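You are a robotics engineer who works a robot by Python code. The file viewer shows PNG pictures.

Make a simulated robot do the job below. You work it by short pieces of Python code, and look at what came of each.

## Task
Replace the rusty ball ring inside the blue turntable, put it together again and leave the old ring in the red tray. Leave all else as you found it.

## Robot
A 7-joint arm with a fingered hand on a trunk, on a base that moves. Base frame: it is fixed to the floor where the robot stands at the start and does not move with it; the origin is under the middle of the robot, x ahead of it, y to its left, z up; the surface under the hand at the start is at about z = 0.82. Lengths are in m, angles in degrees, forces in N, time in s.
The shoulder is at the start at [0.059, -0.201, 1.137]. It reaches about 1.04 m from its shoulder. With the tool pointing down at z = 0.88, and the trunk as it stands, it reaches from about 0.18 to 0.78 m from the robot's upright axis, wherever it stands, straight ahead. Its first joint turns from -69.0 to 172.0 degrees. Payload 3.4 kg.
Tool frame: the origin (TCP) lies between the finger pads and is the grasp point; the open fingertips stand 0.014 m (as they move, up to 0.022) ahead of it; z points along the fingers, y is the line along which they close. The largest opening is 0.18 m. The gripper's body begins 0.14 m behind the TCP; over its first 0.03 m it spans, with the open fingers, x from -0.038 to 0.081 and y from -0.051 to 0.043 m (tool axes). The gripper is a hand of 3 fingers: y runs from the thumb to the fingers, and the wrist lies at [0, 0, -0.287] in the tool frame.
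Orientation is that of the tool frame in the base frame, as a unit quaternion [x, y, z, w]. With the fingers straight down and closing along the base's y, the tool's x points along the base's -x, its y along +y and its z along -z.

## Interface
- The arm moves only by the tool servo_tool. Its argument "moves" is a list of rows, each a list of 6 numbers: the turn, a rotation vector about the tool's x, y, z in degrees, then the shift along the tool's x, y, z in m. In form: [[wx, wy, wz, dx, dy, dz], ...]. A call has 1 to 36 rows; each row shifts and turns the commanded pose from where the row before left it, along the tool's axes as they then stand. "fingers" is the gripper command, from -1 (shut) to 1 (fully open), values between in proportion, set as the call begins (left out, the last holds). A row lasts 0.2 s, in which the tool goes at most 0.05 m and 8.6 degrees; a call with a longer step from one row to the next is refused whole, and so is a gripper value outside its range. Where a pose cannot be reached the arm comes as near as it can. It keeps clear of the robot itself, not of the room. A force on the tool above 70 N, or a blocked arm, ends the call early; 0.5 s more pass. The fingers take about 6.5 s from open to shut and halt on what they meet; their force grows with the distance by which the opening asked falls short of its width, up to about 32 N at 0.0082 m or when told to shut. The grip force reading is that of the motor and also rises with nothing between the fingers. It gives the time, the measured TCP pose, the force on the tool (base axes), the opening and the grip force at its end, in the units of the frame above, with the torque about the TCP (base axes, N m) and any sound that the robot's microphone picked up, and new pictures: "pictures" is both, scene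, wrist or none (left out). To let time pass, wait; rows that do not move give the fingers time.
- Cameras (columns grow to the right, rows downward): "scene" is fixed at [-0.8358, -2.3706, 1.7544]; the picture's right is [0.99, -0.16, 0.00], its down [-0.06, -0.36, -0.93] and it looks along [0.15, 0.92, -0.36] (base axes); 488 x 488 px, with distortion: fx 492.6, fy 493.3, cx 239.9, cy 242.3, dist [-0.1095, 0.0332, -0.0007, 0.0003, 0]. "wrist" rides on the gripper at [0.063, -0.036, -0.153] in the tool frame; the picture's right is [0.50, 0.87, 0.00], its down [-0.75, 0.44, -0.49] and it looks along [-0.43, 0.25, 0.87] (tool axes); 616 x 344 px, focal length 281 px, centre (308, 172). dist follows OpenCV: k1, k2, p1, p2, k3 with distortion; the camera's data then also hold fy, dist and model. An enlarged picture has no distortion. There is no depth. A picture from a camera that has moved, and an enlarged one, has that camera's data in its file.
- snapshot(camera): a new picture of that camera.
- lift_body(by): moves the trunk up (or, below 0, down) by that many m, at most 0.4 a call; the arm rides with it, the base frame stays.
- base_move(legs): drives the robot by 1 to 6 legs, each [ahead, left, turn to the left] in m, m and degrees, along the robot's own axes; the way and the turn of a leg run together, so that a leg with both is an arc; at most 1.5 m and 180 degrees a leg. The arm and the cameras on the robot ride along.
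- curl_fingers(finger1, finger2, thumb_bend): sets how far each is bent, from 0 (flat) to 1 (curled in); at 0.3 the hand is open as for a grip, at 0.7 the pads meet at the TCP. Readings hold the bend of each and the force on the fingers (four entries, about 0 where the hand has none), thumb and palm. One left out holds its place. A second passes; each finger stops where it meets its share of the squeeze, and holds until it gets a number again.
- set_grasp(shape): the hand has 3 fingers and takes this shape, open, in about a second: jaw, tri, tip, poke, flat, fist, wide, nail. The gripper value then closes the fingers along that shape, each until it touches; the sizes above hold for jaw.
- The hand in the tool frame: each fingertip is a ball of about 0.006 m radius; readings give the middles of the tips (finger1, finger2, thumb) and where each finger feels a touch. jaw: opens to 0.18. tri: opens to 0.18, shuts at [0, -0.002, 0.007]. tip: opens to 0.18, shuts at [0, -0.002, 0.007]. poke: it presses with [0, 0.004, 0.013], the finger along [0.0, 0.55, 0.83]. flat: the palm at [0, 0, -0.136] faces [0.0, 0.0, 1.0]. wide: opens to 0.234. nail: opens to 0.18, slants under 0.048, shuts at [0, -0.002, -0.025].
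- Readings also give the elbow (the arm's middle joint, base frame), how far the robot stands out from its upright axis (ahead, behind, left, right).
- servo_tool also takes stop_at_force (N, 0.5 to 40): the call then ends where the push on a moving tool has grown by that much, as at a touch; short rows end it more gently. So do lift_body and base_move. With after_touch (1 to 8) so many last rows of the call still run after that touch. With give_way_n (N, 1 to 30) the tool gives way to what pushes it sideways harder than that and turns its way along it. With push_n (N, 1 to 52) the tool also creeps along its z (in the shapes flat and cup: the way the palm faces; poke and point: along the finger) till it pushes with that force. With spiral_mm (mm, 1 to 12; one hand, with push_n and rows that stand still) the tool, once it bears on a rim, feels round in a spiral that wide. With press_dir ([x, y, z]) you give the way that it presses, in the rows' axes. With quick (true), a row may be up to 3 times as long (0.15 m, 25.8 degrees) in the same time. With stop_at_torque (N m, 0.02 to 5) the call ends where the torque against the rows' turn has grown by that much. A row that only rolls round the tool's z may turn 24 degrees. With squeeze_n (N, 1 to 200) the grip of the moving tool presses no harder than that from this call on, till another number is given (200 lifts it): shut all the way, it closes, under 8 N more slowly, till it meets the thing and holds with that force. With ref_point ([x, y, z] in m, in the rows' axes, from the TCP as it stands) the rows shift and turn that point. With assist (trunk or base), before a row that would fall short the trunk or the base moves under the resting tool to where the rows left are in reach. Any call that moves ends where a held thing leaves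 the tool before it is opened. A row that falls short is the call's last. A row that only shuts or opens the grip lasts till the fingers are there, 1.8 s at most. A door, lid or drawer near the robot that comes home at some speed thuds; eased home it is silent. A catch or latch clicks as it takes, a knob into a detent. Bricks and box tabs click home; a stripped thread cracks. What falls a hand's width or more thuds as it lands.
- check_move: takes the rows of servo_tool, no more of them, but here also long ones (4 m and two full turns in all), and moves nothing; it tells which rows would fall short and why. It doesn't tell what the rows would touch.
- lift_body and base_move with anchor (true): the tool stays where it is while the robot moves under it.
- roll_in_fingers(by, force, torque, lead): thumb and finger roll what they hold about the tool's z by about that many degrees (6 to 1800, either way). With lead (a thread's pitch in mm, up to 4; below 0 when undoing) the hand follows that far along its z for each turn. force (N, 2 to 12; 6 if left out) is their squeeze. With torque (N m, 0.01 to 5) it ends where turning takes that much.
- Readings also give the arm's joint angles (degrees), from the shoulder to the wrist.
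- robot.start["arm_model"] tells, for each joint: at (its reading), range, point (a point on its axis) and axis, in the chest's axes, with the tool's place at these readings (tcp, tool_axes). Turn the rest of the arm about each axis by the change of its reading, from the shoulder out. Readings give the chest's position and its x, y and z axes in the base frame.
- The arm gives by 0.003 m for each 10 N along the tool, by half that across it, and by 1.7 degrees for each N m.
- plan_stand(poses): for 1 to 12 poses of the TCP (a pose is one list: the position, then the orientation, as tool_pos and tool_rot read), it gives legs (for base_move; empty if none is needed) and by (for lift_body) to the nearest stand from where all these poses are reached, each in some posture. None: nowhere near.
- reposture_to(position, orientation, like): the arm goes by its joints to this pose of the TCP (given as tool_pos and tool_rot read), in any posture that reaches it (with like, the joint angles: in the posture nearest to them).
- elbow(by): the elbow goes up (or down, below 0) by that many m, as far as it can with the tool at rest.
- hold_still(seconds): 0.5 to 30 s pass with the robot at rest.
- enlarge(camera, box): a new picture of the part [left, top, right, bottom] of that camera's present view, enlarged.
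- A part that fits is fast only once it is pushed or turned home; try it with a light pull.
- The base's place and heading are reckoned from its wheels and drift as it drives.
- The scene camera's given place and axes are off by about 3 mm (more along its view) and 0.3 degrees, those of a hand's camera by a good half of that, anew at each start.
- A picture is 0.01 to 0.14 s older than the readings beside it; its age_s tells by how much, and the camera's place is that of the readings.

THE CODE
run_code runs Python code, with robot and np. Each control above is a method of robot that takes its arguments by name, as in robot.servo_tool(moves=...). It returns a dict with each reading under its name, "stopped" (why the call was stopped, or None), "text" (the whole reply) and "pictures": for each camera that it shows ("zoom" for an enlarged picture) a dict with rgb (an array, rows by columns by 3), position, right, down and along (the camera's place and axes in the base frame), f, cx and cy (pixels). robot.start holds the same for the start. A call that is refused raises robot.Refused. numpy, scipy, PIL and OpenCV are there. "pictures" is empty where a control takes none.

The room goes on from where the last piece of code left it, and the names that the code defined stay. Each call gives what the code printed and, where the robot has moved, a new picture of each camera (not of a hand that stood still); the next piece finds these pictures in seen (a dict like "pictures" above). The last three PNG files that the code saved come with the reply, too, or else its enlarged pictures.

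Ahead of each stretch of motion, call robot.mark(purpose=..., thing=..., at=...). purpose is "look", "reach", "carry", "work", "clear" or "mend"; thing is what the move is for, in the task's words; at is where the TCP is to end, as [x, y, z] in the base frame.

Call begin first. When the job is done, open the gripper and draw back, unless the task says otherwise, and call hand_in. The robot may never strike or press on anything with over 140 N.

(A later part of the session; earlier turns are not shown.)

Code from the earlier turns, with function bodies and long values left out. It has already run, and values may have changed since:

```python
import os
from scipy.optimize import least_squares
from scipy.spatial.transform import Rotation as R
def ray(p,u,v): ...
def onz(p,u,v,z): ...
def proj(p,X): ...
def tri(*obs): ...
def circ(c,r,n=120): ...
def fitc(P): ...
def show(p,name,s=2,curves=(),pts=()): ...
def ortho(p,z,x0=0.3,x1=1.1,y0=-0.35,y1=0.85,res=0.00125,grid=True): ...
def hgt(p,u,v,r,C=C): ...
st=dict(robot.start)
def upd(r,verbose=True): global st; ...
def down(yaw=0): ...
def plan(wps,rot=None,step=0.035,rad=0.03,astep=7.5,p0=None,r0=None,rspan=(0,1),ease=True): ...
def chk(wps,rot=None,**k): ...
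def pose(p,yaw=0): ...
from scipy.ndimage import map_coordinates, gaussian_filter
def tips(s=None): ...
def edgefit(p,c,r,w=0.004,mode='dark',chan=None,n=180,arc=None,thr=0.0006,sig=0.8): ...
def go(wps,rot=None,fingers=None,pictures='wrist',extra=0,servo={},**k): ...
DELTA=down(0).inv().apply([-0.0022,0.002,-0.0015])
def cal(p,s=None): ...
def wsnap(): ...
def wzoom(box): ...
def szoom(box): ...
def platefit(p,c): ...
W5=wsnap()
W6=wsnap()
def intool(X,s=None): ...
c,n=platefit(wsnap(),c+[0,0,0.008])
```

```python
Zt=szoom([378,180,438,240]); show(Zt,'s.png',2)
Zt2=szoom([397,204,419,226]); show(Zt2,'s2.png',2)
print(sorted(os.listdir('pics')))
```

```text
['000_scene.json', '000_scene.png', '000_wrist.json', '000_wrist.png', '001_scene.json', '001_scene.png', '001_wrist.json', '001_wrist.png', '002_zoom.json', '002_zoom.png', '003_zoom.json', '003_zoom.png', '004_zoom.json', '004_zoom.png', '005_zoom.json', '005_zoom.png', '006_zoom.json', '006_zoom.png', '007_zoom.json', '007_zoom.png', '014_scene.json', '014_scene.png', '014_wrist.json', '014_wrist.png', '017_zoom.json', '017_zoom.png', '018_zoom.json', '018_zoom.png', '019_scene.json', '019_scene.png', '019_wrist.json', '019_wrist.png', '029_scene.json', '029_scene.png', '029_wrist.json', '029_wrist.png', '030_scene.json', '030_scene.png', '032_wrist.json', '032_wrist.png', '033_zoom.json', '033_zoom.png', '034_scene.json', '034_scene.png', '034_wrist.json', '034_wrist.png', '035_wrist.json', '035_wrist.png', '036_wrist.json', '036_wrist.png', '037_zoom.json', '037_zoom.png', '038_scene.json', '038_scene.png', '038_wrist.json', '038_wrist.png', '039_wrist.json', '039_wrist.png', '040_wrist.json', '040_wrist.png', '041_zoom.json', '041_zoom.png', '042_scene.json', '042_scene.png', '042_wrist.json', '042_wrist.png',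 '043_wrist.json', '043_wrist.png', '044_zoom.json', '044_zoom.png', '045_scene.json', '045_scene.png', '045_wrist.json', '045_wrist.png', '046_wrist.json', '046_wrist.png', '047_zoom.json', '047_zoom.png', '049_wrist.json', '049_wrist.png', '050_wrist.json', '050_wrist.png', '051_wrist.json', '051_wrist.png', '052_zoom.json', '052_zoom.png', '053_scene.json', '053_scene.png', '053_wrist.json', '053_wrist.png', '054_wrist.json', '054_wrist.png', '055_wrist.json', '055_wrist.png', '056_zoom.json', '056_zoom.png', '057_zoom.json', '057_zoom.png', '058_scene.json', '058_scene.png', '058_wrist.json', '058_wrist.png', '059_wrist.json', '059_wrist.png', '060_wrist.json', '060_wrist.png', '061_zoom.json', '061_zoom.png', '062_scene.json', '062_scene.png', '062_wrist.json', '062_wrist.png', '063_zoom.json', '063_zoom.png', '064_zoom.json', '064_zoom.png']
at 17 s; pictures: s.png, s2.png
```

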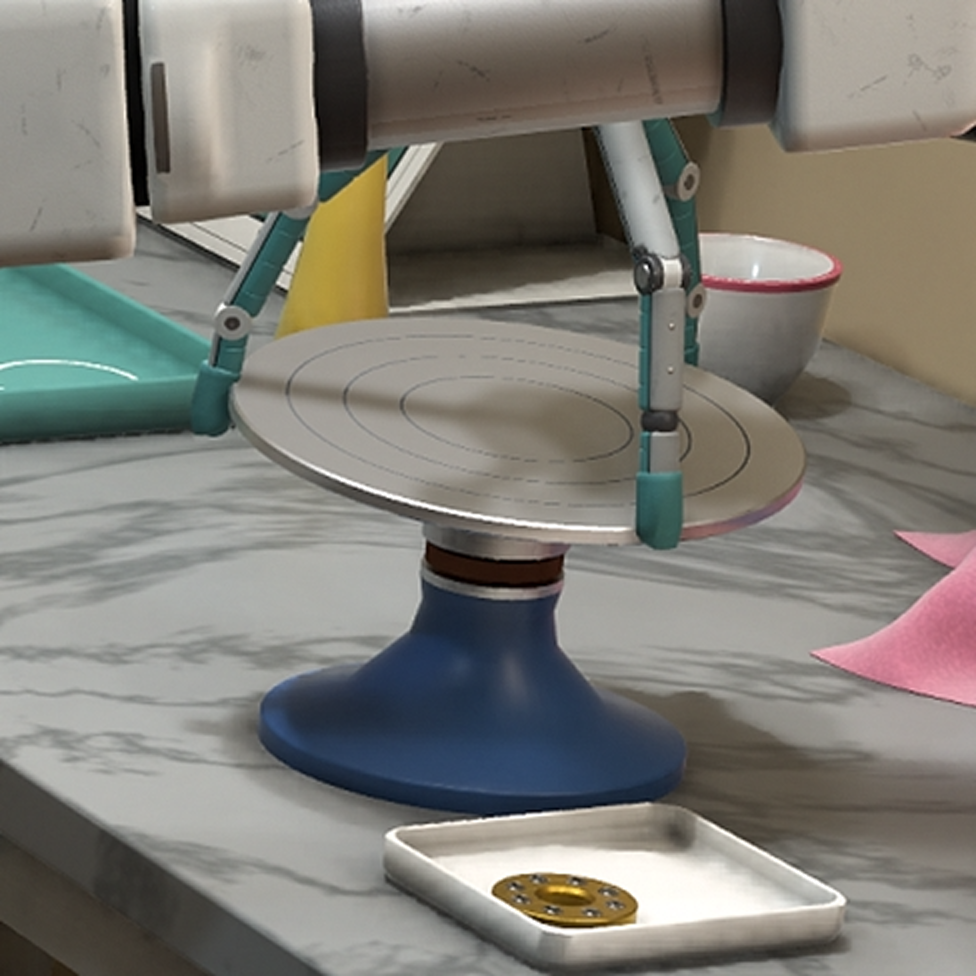

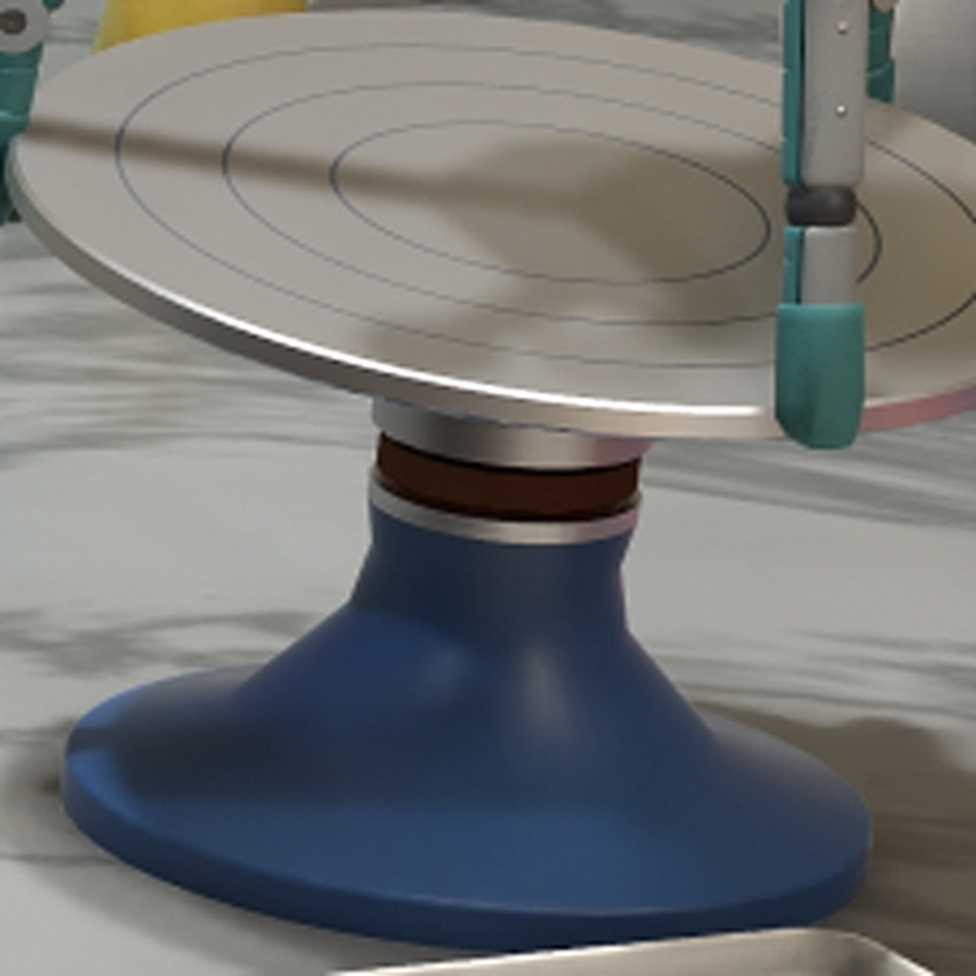

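```python
def platepose(p,c0):
    # full pose fit (centre and tilt) of the three engraved circles
    g=gaussian_filter(p['rgb'].astype(float).mean(2),0.8); x=np.r_[c0,0,0]
    for w in (0.007,0.004,0.002):
        Rm=R.from_rotvec([x[3],x[4],0]); obs=[]
        for r_ in (0.04,0.06,0.08):
            for t in np.linspace(0,2*np.pi,90,endpoint=False):
                rr=np.linspace(r_-w,r_+w,81); P=x[:3]+Rm.apply(np.c_[rr*np.cos(t),rr*np.sin(t),0*rr]); q=proj(p,P)
                if q.min()<1 or q[:,0].max()>g.shape[1]-2 or q[:,1].max()>g.shape[0]-2: continue
                v=map_coordinates(g,[q[:,1],q[:,0]],order=3,prefilter=False); s=v-np.linspace(v[0],v[-1],81)
                if s.min()<-6: obs.append(np.r_[ray(p,*q[np.argmin(s)]),r_])
        obs=np.array(obs)
        def res(x):
            nn=R.from_rotvec([x[3],x[4],0]).apply([0,0,1]); t=((x[:3]-p['position'])@nn)/(obs[:,:3]@nn)
            return np.linalg.norm(p['position']+obs[:,:3]*t[:,None]-x[:3],axis=1)-obs[:,3]
        x=least_squares(res,x,loss='cauchy',f_scale=0.0003).x
    return x[:3],np.degrees(x[3:]),float(np.median(np.abs(res(x))))
print(platepose(W6,[0.5575,0.118,0.944])); print(platepose(wsnap(),[0.5575,0.118,0.946]))
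robot.mark(purpose='mend',thing='turntable plate',at=[0.558,0.118,0.929])
r=upd(robot.servo_tool(moves=[[0,0,0,0,0,0.003]]*4+[[0]*6]*2,squeeze_n=3,pictures='wrist'))
print(platepose(wsnap(),[0.5575,0.118,0.945]))
show(szoom([378,180,438,240]),'s.png',2)
```

```text
(array([0.5575, 0.1181, 0.9441]), array([ 0.1355, -0.0327]), 2.973283446277425e-05)
(array([0.5579, 0.1158, 0.9478]), array([ 5.889, -0.059]), 1.6383195613985102e-05)
stopped None; time 18.4; tool_pos [0.5571, 0.118, 0.9285]; tool_rot [-0.001, 1.0, -0.001, 0.002]; wrist_force [-0.6, 0.9, -0.1]; wrist_torque [-0.1, -0.04, -0.01]; gripper_width 0.2091; grip_force 2.9; finger forces [1.6, 0.6, 0.1, 0.0, 1.4, 0.0]; fingertips [[0.0931, 0.0541, -0.0007], [-0.0922, 0.0544, -0.0003], [-0.0004, -0.1071, 0.0009]]; joint angles [106.7, 25.5, -89.0, 105.1, -81.0, 92.8, 169.3]; 
{'mean force': [-0.71, 0.3, 0.92], 'touch': [[0.087, 0.0506, -0.0161], [-0.0862, 0.0501, -0.0116], [-0.0001, -0.0977, -0.0148]], "joints allow a turn about the tool's z of": [0.0, -340.0]}
(array([0.5571, 0.1197, 0.9451]), array([0.5825, 0.0247]), 2.7731158977920695e-05)
at 18 s; pictures: scene, wrist, s.png
```

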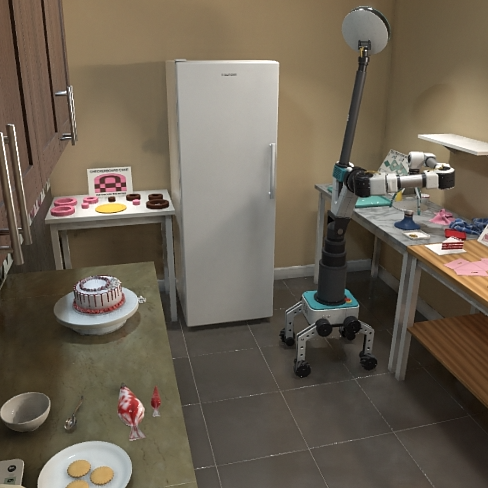

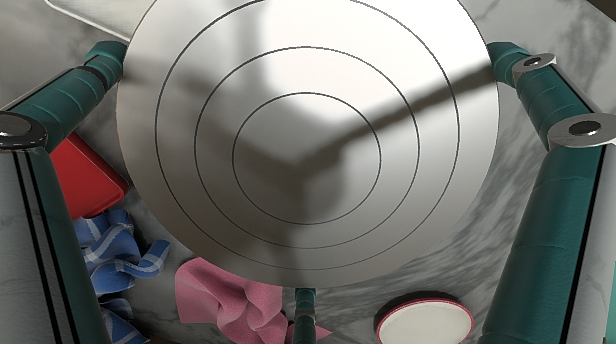

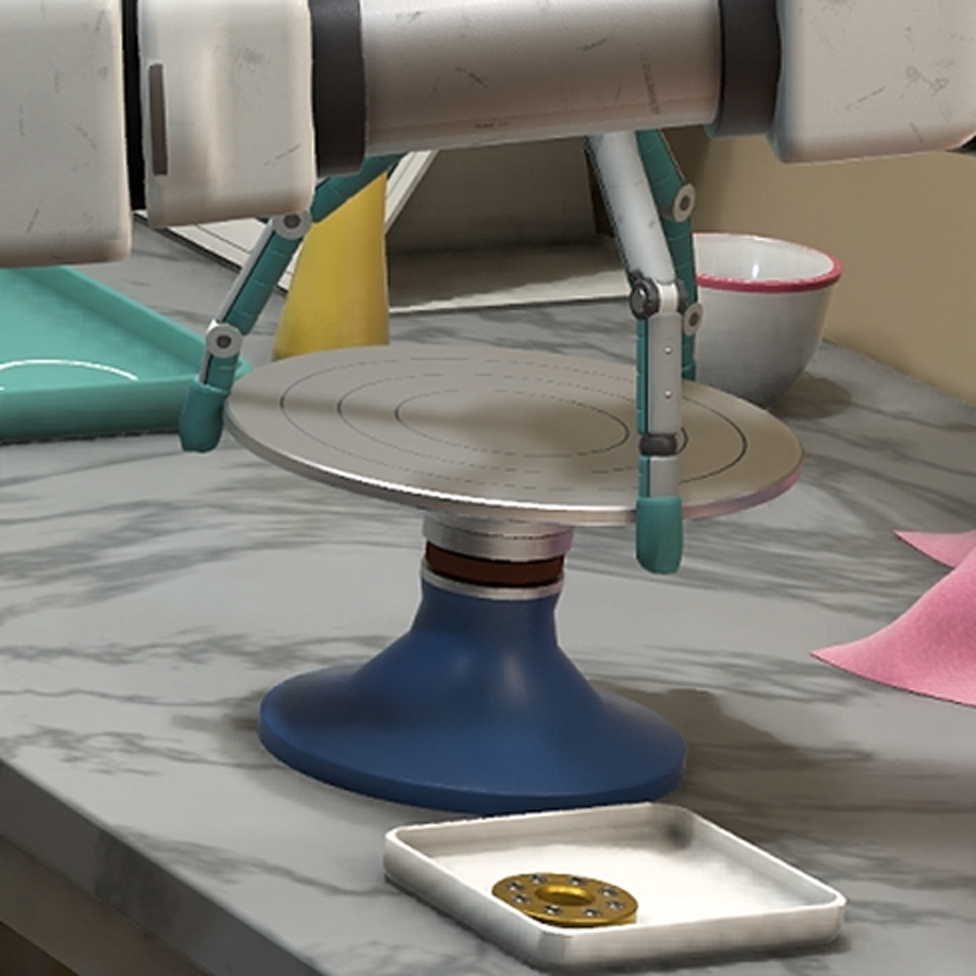

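```python
robot.mark(purpose='reach',thing='turntable plate',at=[0.558,0.118,0.928])
r=upd(robot.servo_tool(moves=[[0,0,0,0,0,0.001]]+[[0]*6]*5,squeeze_n=200,fingers=0.55,pictures='wrist'))
c,t,e=platepose(wsnap(),[0.5575,0.118,0.945]); print(c,t,e,intool(c),r['bend']); st_grip=st
if r['grip_force']>24:
    robot.mark(purpose='carry',thing='turntable plate',at=[0.558,0.118,0.99])
    r=upd(robot.servo_tool(moves=[[0,0,0,0,0,-0.003]]*4+[[0]*6]*2,pictures='wrist'))
    c,t,e=platepose(wsnap(),c+[0,0,0.006]); print(c,t,e,intool(c),r['bend'])
show(szoom([383,190,433,240]),'s.png',2)
```

```text
stopped None; time 19.8; tool_pos [0.5574, 0.1175, 0.9287]; tool_rot [0.001, 1.0, -0.002, 0.002]; wrist_force [-0.6, -2.2, 3.8]; wrist_torque [-0.17, -0.02, -0.04]; gripper_width 0.2127; grip_force 32.6; finger forces [33.3, 32.1, 0.0, 0.1, 34.9, 0.1]; fingertips [[0.0917, 0.0526, 0.0004], [-0.089, 0.0515, 0.0009], [0.0, -0.1032, -0.0008]]; joint angles [106.7, 25.5, -89.1, 105.0, -81.1, 92.8, 169.4]; 
{'mean force': [-0.78, -1.2, 3.43], 'touch': [[0.0872, 0.0515, -0.015], [-0.0862, 0.0502, -0.011], [-0.0002, -0.0982, -0.015]], "joints allow a turn about the tool's z of": [0.0, -340.0]}
[0.5576 0.1196 0.9459] [0.4005 0.0121] 2.9917568347956336e-05 [-0.0003  0.002  -0.0172] [0.24, 0.26, 0.35]
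stopped None; time 21.3; tool_pos [0.5579, 0.1167, 0.9351]; tool_rot [-0.001, 1.0, 0.0, 0.001]; wrist_force [-0.6, -3.7, -8.0]; wrist_torque [-0.06, -0.01, 0.02]; gripper_width 0.2122; grip_force 32.2; finger forces [32.9, 32.0, 0.0, 0.0, 34.9, 0.0]; fingertips [[0.0899, 0.052, -0.0004], [-0.0893, 0.0512, 0.0012], [0.0, -0.1032, -0.0008]]; joint angles [107.2, 25.4, -88.5, 104.8, -80.2, 93.4, 169.2]; 
{'mean force': [-1.05, -3.48, -8.33], 'touch': [[0.0867, 0.0512, -0.0146], [-0.0866, 0.0494, -0.0099], [-0.0001, -0.0981, -0.0121]], "joints allow a turn about the tool's z of": [0.0, -340.0]}
[0.5583 0.1175 0.9511] [1.3189 0.365 ] 1.0739619464537886e-05 [-0.0004  0.0008 -0.016 ] [0.25, 0.26, 0.35]
at 21 s; pictures: scene, wrist, s.png
```

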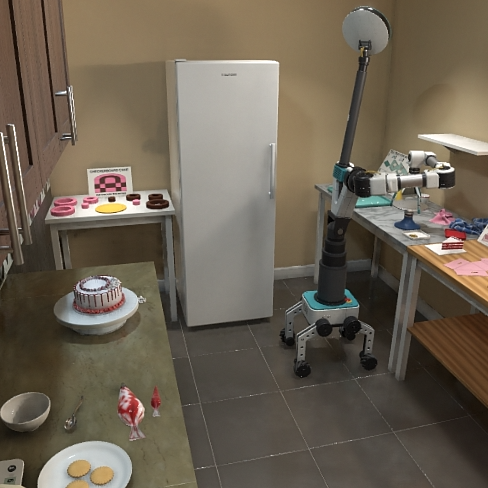

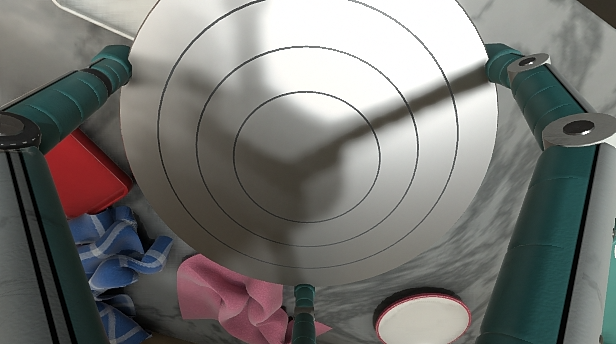

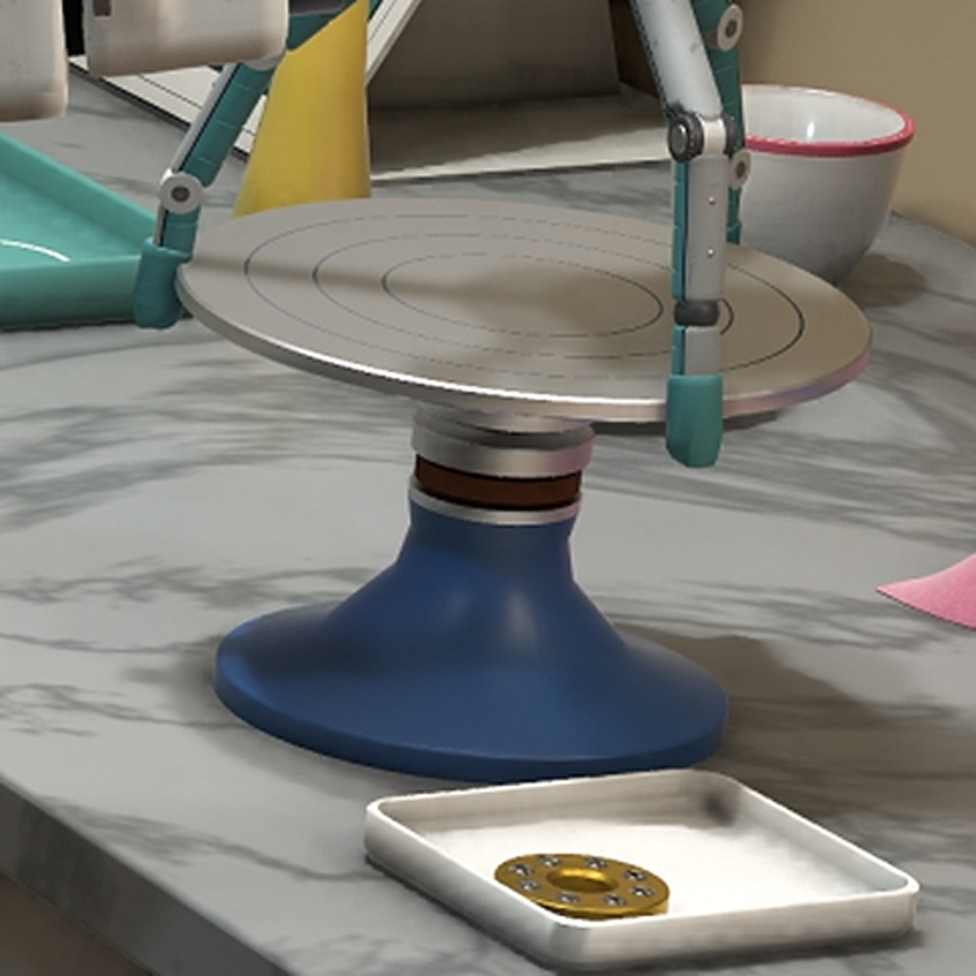

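```python
def inhand():
    global c
    p=wsnap(); c,t,e=platepose(p,np.array(st['tool_pos'])+[0,0,0.014]); nn=R.from_rotvec(np.radians([t[0],t[1],0]))
    rim=[intool(c+nn.apply(v))[2] for v in ([-0.0866,0.05,0],[0.0866,0.05,0],[0,-0.1,0])]
    print('centre',c,'tilt',t,'in tool',intool(c),'rim z f1,f2,th',np.array(rim),e); return c,t
inhand()
r=upd(robot.hold_still(seconds=1.5)); inhand()
```

```text
centre [0.5583 0.1175 0.9511] tilt [1.3196 0.3678] in tool [-0.0004  0.0008 -0.016 ] rim z f1,f2,th [-0.0178 -0.0164 -0.0137] 3.7269159565284093e-05
stopped None; time 22.8; tool_pos [0.558, 0.1165, 0.9354]; tool_rot [-0.001, 1.0, -0.001, 0.001]; wrist_force [-0.1, -4.0, -7.2]; wrist_torque [-0.1, 0.02, 0.0]; gripper_width 0.2122; grip_force 32.2; finger forces [33.0, 31.7, 0.1, 0.0, 33.9, 0.0]; fingertips [[0.0906, 0.052, -0.0002], [-0.0893, 0.0523, 0.0014], [0.0, -0.1032, -0.0008]]; joint angles [107.2, 25.4, -88.5, 104.7, -80.2, 93.5, 169.2]; 
{'mean force': [-0.74, -3.72, -7.58], 'touch': [[0.0878, 0.0509, -0.0141], [-0.0858, 0.0503, -0.0102], [-0.0007, -0.0977, -0.0115]]}
centre [0.5583 0.1172 0.9511] tilt [1.7227 0.3615] in tool [-0.0003  0.0007 -0.0157] rim z f1,f2,th [-0.0181 -0.0166 -0.0125] 2.4003949069512087e-05
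at 23 s; pictures: scene, wrist
```

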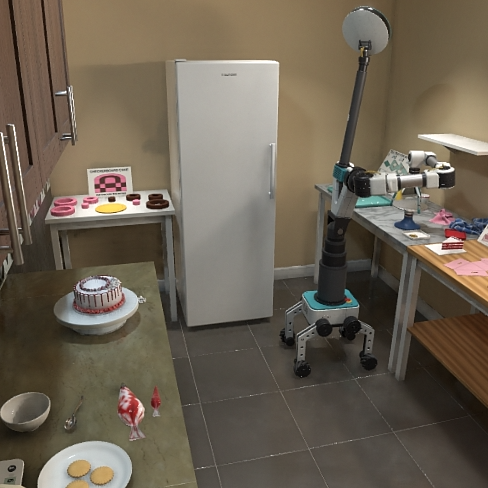

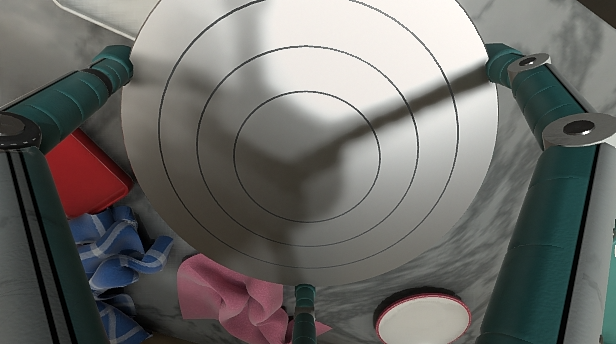

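```python
Za=wzoom([0,20,170,160]); Zb=wzoom([436,20,606,160])
show(Za,'a.png',2,pts=list(tips())); show(Zb,'b.png',2,pts=list(tips()))
show(szoom([410,196,426,212]),'s.png',2)
```

```text
at 23 s; pictures: a.png, b.png, s.png
```

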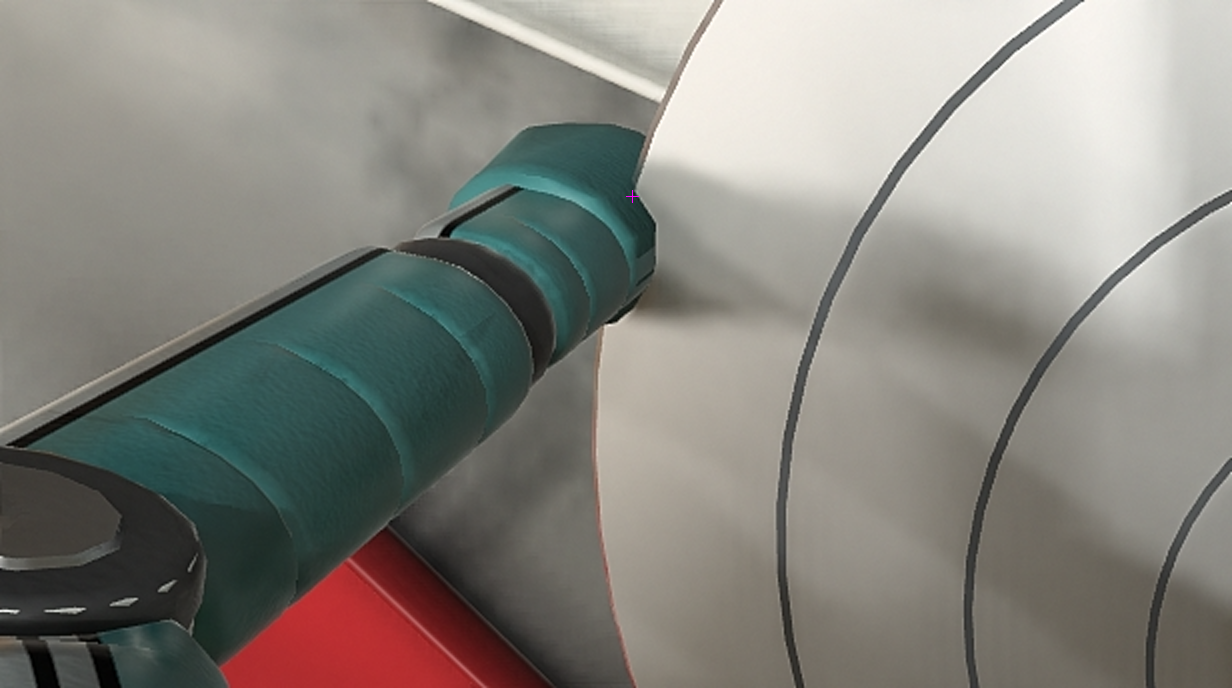

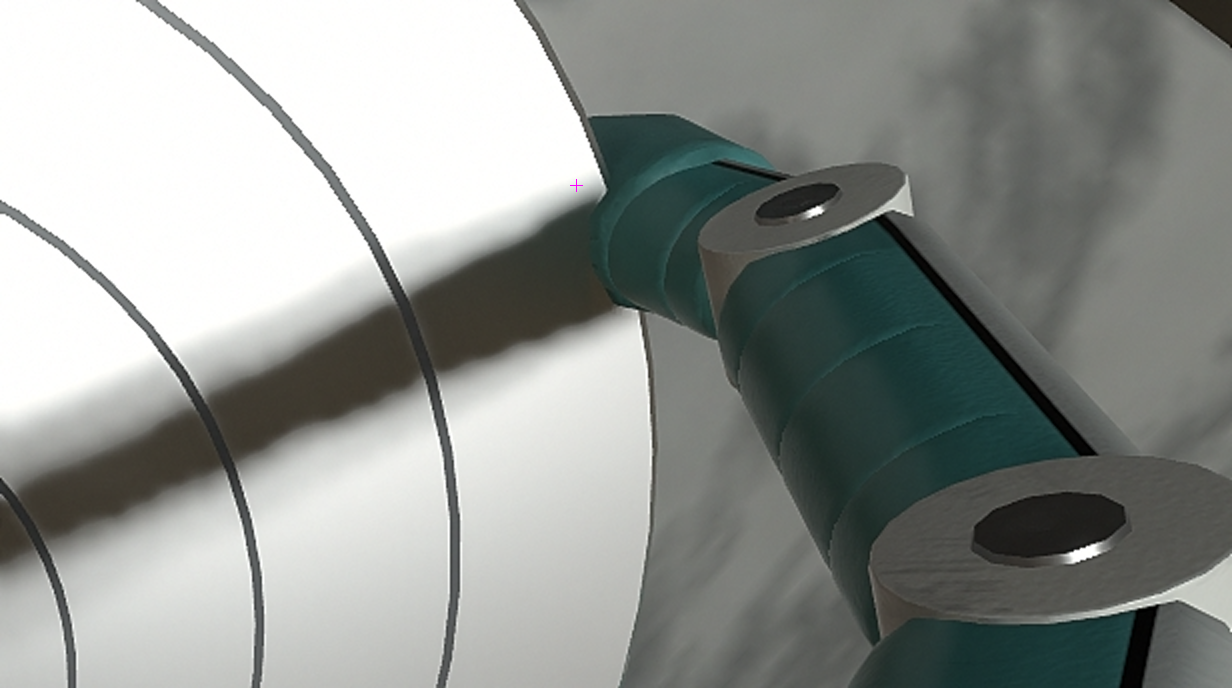

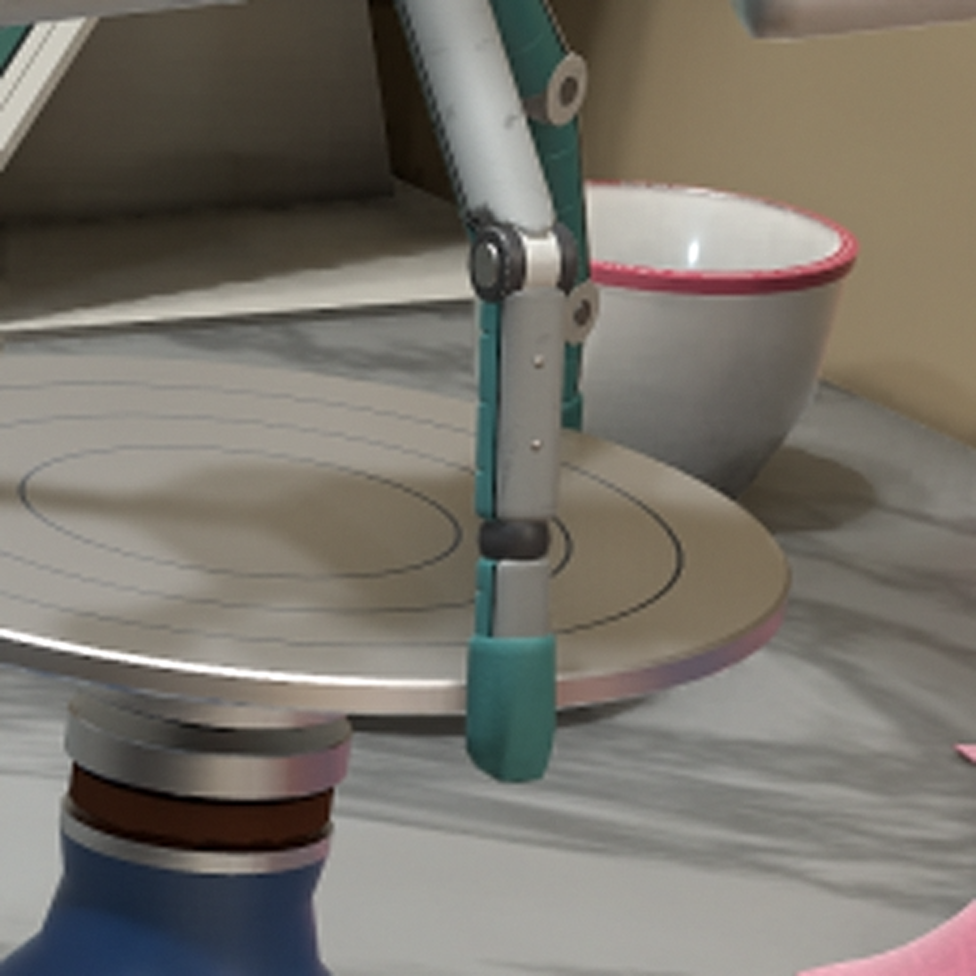

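```python
Zq=szoom([410,196,426,212]); Zq2=szoom([383,192,403,212]); show(Zq2,'s2.png',2)
T=tips()
def lean(p,tip,out):
    res=[]
    for s in (0,5,10,15,20):
        d=np.array(out)*np.sin(np.radians(s))+np.array([0,0,-1])*np.cos(np.radians(s))
        q=proj(p,[tip-0.05*d,tip]); res.append((s,round(float((q[1,0]-q[0,0])/(q[1,1]-q[0,1])),3)))
    return res
print('thumb',lean(Zq,T[2],[0,-1,0]),(512-523)/(745-262))
print('f1',lean(Zq2,T[0],[-0.866,0.5,0]))
```

```text
thumb [(0, -0.138), (5, -0.09), (10, -0.043), (15, 0.002), (20, 0.047)] -0.022774327122153208
f1 [(0, -0.116), (5, -0.212), (10, -0.312), (15, -0.417), (20, -0.53)]
at 23 s; pictures: s2.png
```

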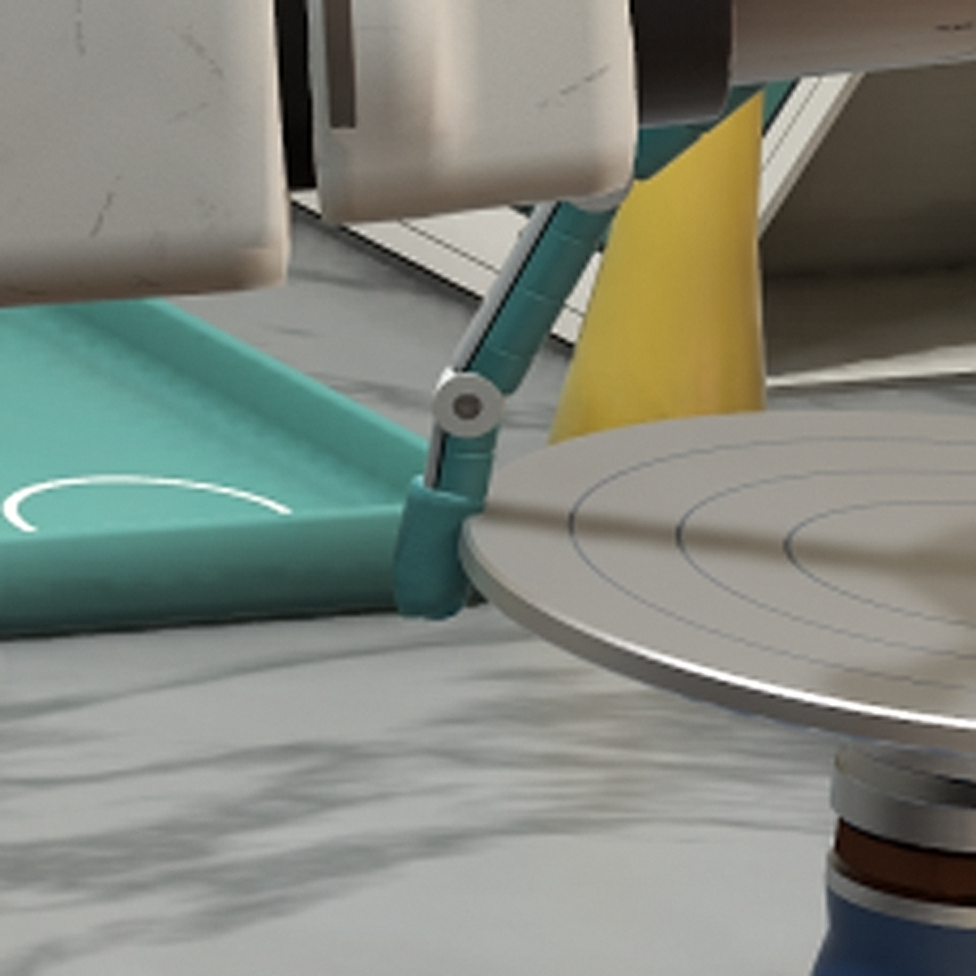

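```python
robot.mark(purpose='mend',thing='turntable plate',at=[0.5575,0.110,0.926])
r=upd(robot.servo_tool(moves=[[0,0,0,0,0,0.004]]*2+[[0,0,0,0,0,0.002]]))
RP=R.from_euler('x',2,degrees=True)*down(0)
r=upd(robot.servo_tool(moves=[[0]*6]*2,fingers=1))
if r['gripper_width']>0.222:
    r=go([[0.5575,0.110,0.926]],RP,step=0.01)
    inhand()
show(szoom([383,190,433,240]),'s.png',2)
```

```text
stopped None; time 24.0; tool_pos [0.5566, 0.1163, 0.9309]; tool_rot [-0.001, 1.0, -0.003, 0.0]; wrist_force [-1.0, -4.4, 1.7]; wrist_torque [-0.22, 0.0, 0.01]; gripper_width 0.2123; grip_force 32.2; finger forces [32.6, 31.2, 0.0, 0.0, 33.6, 0.1]; fingertips [[0.0898, 0.0533, 0.0002], [-0.0893, 0.0523, 0.0014], [0.0, -0.1032, -0.0008]]; joint angles [106.8, 25.3, -88.9, 104.8, -80.9, 93.1, 169.3]; 
{'touch': [[0.0872, 0.051, -0.0135], [-0.0866, 0.0502, -0.0115], [0.0006, -0.0982, -0.0104]], "joints allow a turn about the tool's z of": [0.0, -340.0]}
stopped None; time 26.4; tool_pos [0.5568, 0.1163, 0.9309]; tool_rot [-0.001, 1.0, -0.005, -0.001]; wrist_force [0.9, 0.0, 0.0]; wrist_torque [0.01, 0.01, 0.0]; gripper_width 0.2338; grip_force 0.0; finger forces [0.1, 0.1, 0.0, 0.0, 0.1, 0.0]; fingertips [[0.1083, 0.0623, -0.0102], [-0.1073, 0.0617, -0.0097], [-0.0002, -0.1241, -0.009]]; joint angles [106.8, 25.3, -89.0, 104.7, -80.8, 93.3, 169.2]; 
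{'mean force': [-0.22, -0.56, -0.33], "joints allow a turn about the tool's z of": [0.0, -340.0]}
stopped None; time 27.2; tool_pos [0.558, 0.1117, 0.9258]; tool_rot [-0.001, 1.0, 0.025, 0.005]; wrist_force [-0.3, 0.1, -0.3]; wrist_torque [0.02, -0.01, 0.0]; gripper_width 0.2338; grip_force 0.0; finger forces [0.0, 0.1, 0.0, 0.0, 0.1, 0.0]; fingertips [[0.1083, 0.0623, -0.0102], [-0.1073, 0.0617, -0.0097], [-0.0002, -0.1241, -0.009]]; joint angles [105.5, 28.6, -88.1, 107.1, -81.7, 90.6, 168.4]; 
{"joints allow a turn about the tool's z of": [0.0, -340.0]}
centre [0.5567 0.1191 0.9464] tilt [ 0.0795 -0.0299] in tool [ 0.0011  0.0085 -0.0202] rim z f1,f2,th [-0.0186 -0.017  -0.0251] 1.1279378020007114e-05
at 27 s; pictures: scene, wrist, s.png
```

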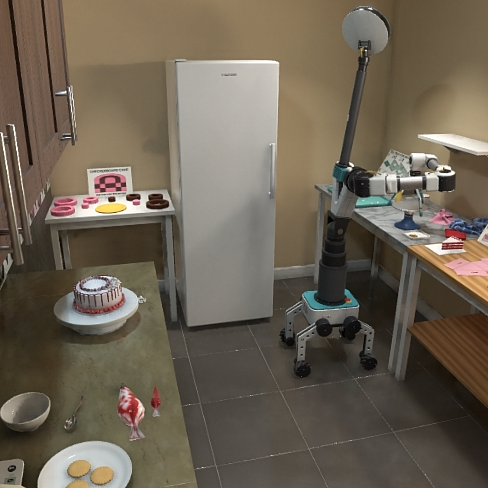

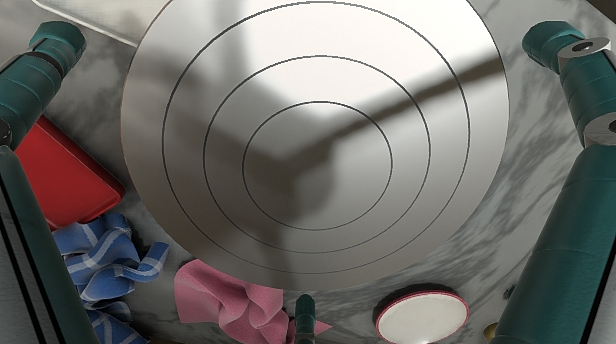

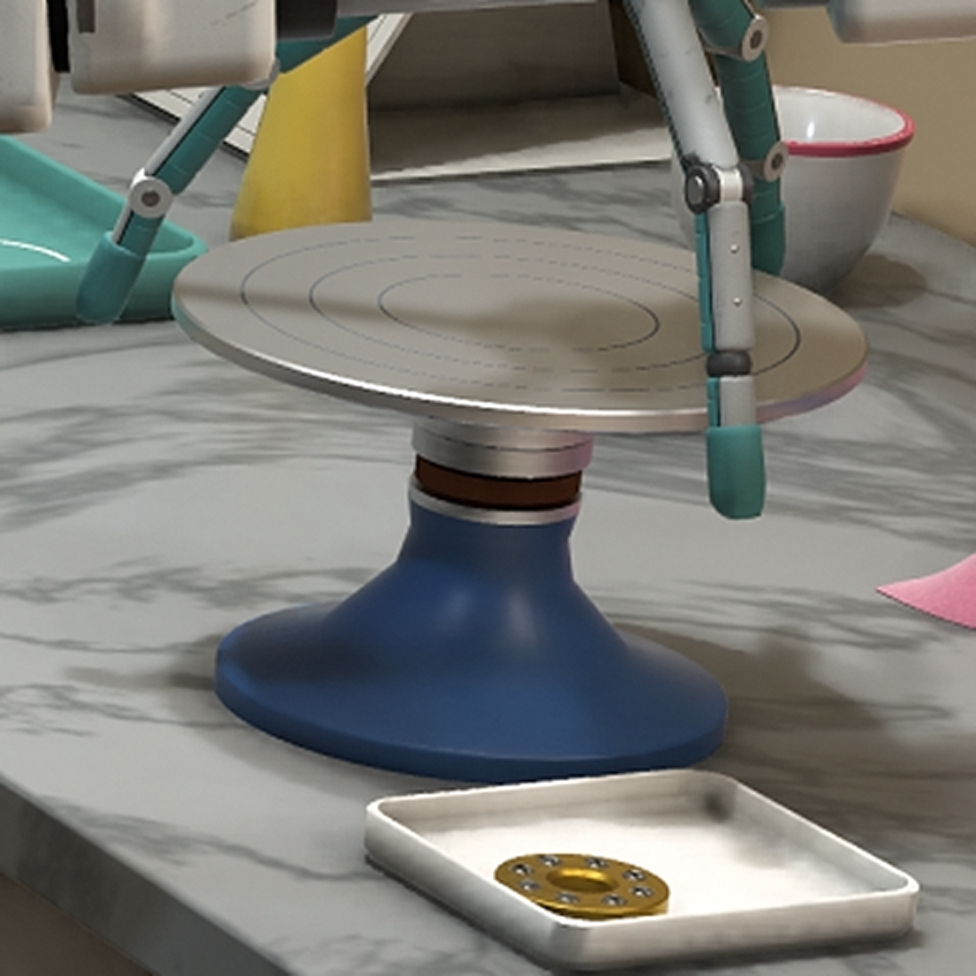

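```python
robot.mark(purpose='reach',thing='turntable plate',at=[0.558,0.112,0.926])
r=upd(robot.servo_tool(moves=[[0]*6]*2,fingers=0.55,squeeze_n=8)); inhand()
if np.linalg.norm(r['wrist_force'][:2])<4:
    r=upd(robot.servo_tool(moves=[[0]*6]*4,fingers=0.55,squeeze_n=200)); inhand(); print(r['bend'])
show(szoom([383,190,433,240]),'s.png',2)
```

```text
stopped None; time 28.6; tool_pos [0.5579, 0.1125, 0.9261]; tool_rot [-0.001, 1.0, 0.026, 0.005]; wrist_force [-1.8, 1.8, 1.8]; wrist_torque [0.05, 0.0, 0.03]; gripper_width 0.2034; grip_force 7.6; finger forces [9.4, 8.1, 0.0, 0.0, 6.0, 0.0]; fingertips [[0.0945, 0.054, -0.0009], [-0.0934, 0.0525, 0.0009], [0.0, -0.1018, 0.0029]]; joint angles [105.5, 28.7, -88.1, 107.2, -81.6, 90.6, 168.3]; 
{'mean force': [-0.42, 0.67, 1.01], 'touch': [[0.0899, 0.052, -0.0166], [-0.0886, 0.0512, -0.0119], [-0.0003, -0.092, -0.0231]], "joints allow a turn about the tool's z of": [0.0, -340.0]}
centre [0.5564 0.1189 0.9454] tilt [-0.019  -0.0132] in tool [ 0.0013  0.0074 -0.019 ] rim z f1,f2,th [-0.0172 -0.0155 -0.0242] 3.124087427847089e-05
stopped None; time 30.0; tool_pos [0.558, 0.1115, 0.9265]; tool_rot [-0.001, 1.0, 0.026, 0.004]; wrist_force [-0.8, -1.2, 3.7]; wrist_torque [0.09, -0.02, 0.0]; gripper_width 0.1849; grip_force 29.0; finger forces [29.5, 27.9, 0.1, 0.1, 28.0, 0.1]; fingertips [[0.0939, 0.0542, -0.0007], [-0.0919, 0.0532, 0.0], [0.0, -0.0994, 0.0029]]; joint angles [105.5, 28.7, -88.0, 107.1, -81.6, 90.7, 168.3]; 
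{'mean force': [-0.9, 0.6, 3.11], 'touch': [[0.0902, 0.0517, -0.0164], [-0.0876, 0.0511, -0.0108], [-0.0007, -0.0916, -0.0214]], "joints allow a turn about the tool's z of": [0.0, -340.0]}
centre [0.5573 0.1194 0.9453] tilt [ 0.0194 -0.1451] in tool [ 0.0005  0.0089 -0.0184] rim z f1,f2,th [-0.0163 -0.0153 -0.0235] 2.6977255007304413e-05
[0.22, 0.23, 0.33]
at 30 s; pictures: scene, wrist, s.png
```

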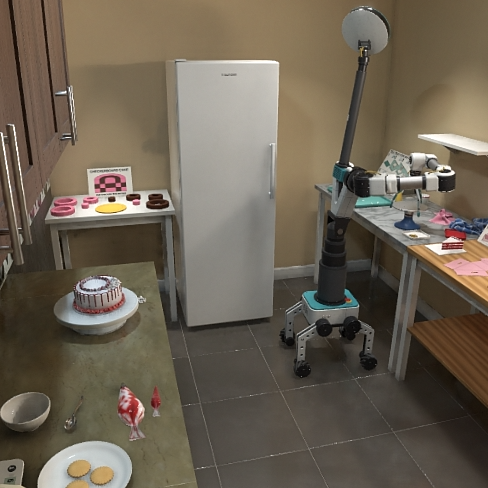

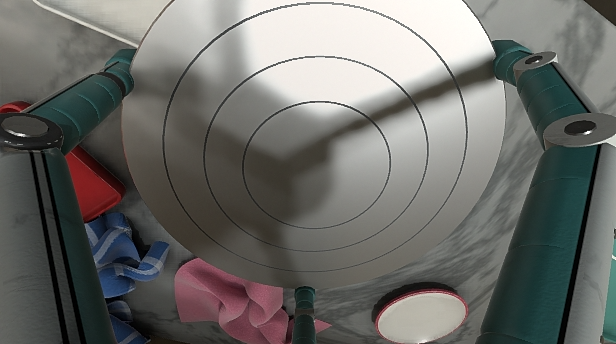

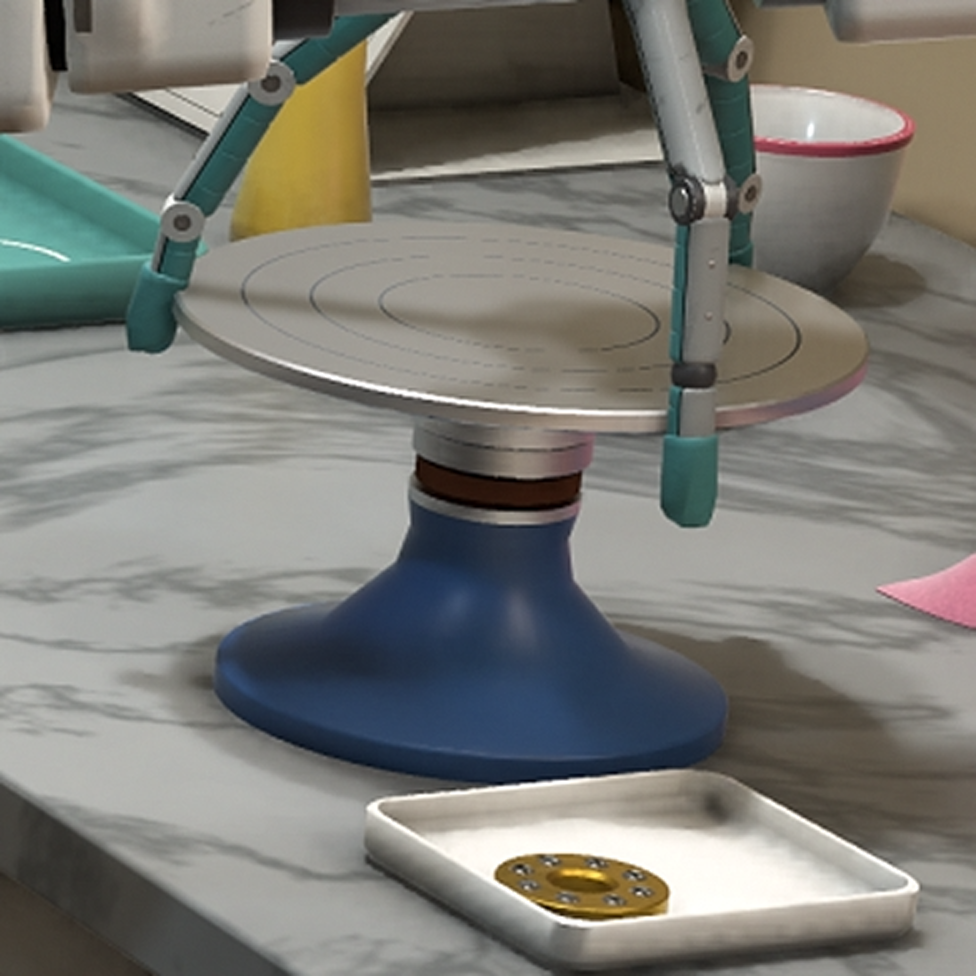

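```python
st_grip=st; c_seat=c.copy()
robot.mark(purpose='carry',thing='turntable plate',at=[0.558,0.112,0.99])
p=np.array(st['tool_pos'])
r=go([p+[0,0,0.02]],step=0.005,fingers=0.47,extra=2); inhand()
r=upd(robot.hold_still(seconds=1.0)); inhand()
show(szoom([383,190,433,240]),'s.png',2)
```

```text
stopped None; time 32.5; tool_pos [0.558, 0.1121, 0.9515]; tool_rot [0.002, 1.0, 0.024, 0.006]; wrist_force [-3.6, -8.7, 18.9]; wrist_torque [0.56, -0.34, 0.01]; gripper_width 0.1634; grip_force 29.9; finger forces [7.9, 11.2, 0.1, 0.0, 14.7, 0.0]; fingertips [[0.0792, 0.0543, 0.004], [-0.0743, 0.0426, 0.0069], [0.0, -0.0975, 0.0044]]; joint angles [107.4, 28.2, -86.6, 106.0, -79.4, 92.6, 168.3]; 
{'mean force': [-5.15, -3.09, 4.58], 'touch': [[0.0772, 0.0537, 0.0077], [-0.0792, 0.0407, 0.0136], [-0.0006, -0.0926, -0.001]], "joints allow a turn about the tool's z of": [0.0, -340.0]}
centre [0.5626 0.1101 0.9713] tilt [-0.7305  5.5069] in tool [-0.0049 -0.0011 -0.0198] rim z f1,f2,th [-0.0261 -0.0074 -0.0258] 0.00015964926800334997
stopped None; time 33.7; tool_pos [0.5593, 0.1107, 0.9548]; tool_rot [0.004, 1.0, 0.028, 0.003]; wrist_force [-1.4, -8.9, 17.4]; wrist_torque [0.28, -0.08, -0.06]; gripper_width 0.1604; grip_force 1.5; finger forces [6.3, 7.7, 0.0, 0.1, 7.0, 0.0]; fingertips [[0.0712, 0.0433, 0.009], [-0.0698, 0.0417, 0.0085], [0.0002, -0.0941, 0.0048]]; joint angles [107.5, 28.3, -86.3, 105.5, -79.0, 92.8, 168.0]; 
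{'mean force': [-1.42, -12.87, 24.63], 'touch': [[0.076, 0.042, 0.0147], [-0.076, 0.0412, 0.014], [-0.0006, -0.089, 0.0002]]}
centre [0.5616 0.104  0.9729] tilt [2.9602 2.8341] in tool [-0.0025 -0.0056 -0.0184] rim z f1,f2,th [-0.023  -0.0134 -0.0189] 0.000619947406658404
at 34 s; pictures: scene, wrist, s.png
```

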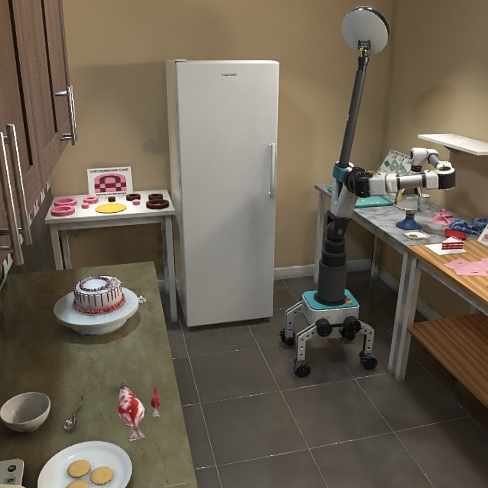

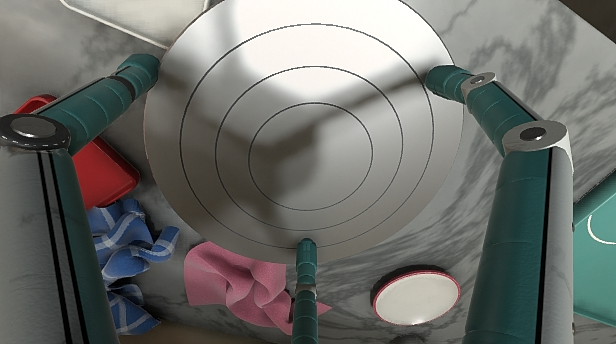

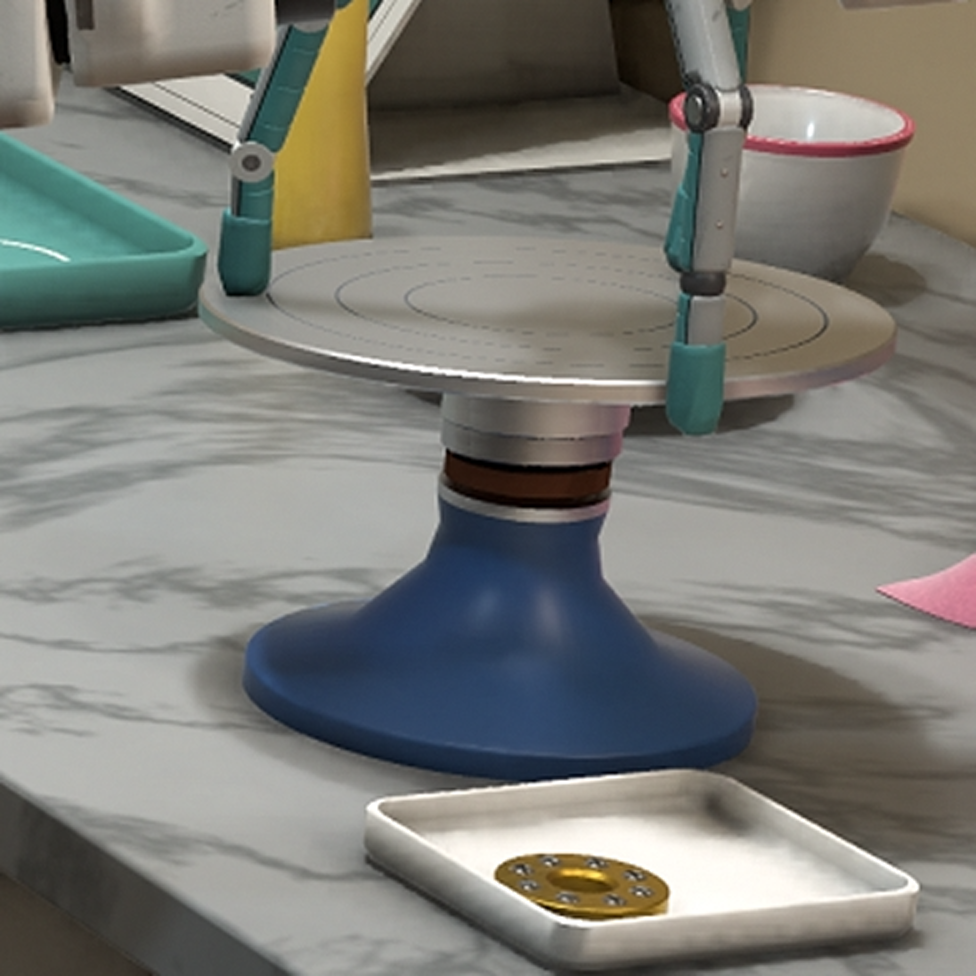

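```python
robot.mark(purpose='mend',thing='turntable plate',at=[0.558,0.111,0.985])
r=upd(robot.servo_tool(moves=[[0,0,0,0,0,-d] for d in (0.003,0.004,0.005,0.007,0.01,0.007)],fingers=0.8,pictures='wrist'))
W7=wsnap(); print(platepose(W7,[0.565,0.12,0.945]))
show(szoom([383,190,433,240]),'s.png',2)
```

```text
stopped None; time 35.5; tool_pos [0.5581, 0.1104, 0.9819]; tool_rot [0.001, 1.0, 0.022, 0.001]; wrist_force [-0.5, 0.1, -0.6]; wrist_torque [-0.01, 0.03, 0.02]; gripper_width 0.2107; grip_force 0.0; finger forces [0.1, 0.1, 0.1, 0.0, 0.0, 0.1]; fingertips [[0.097, 0.0558, -0.0015], [-0.0977, 0.0567, -0.0024], [-0.0002, -0.1122, -0.0029]]; joint angles [109.6, 28.1, -84.9, 104.5, -76.5, 95.2, 167.7]; 
{"joints allow a turn about the tool's z of": [30.0, -340.0]}
(array([0.5675, 0.1179, 0.9446]), array([ 0.1074, -0.0769]), 3.128435598110518e-05)
at 36 s; pictures: scene, wrist, s.png
```

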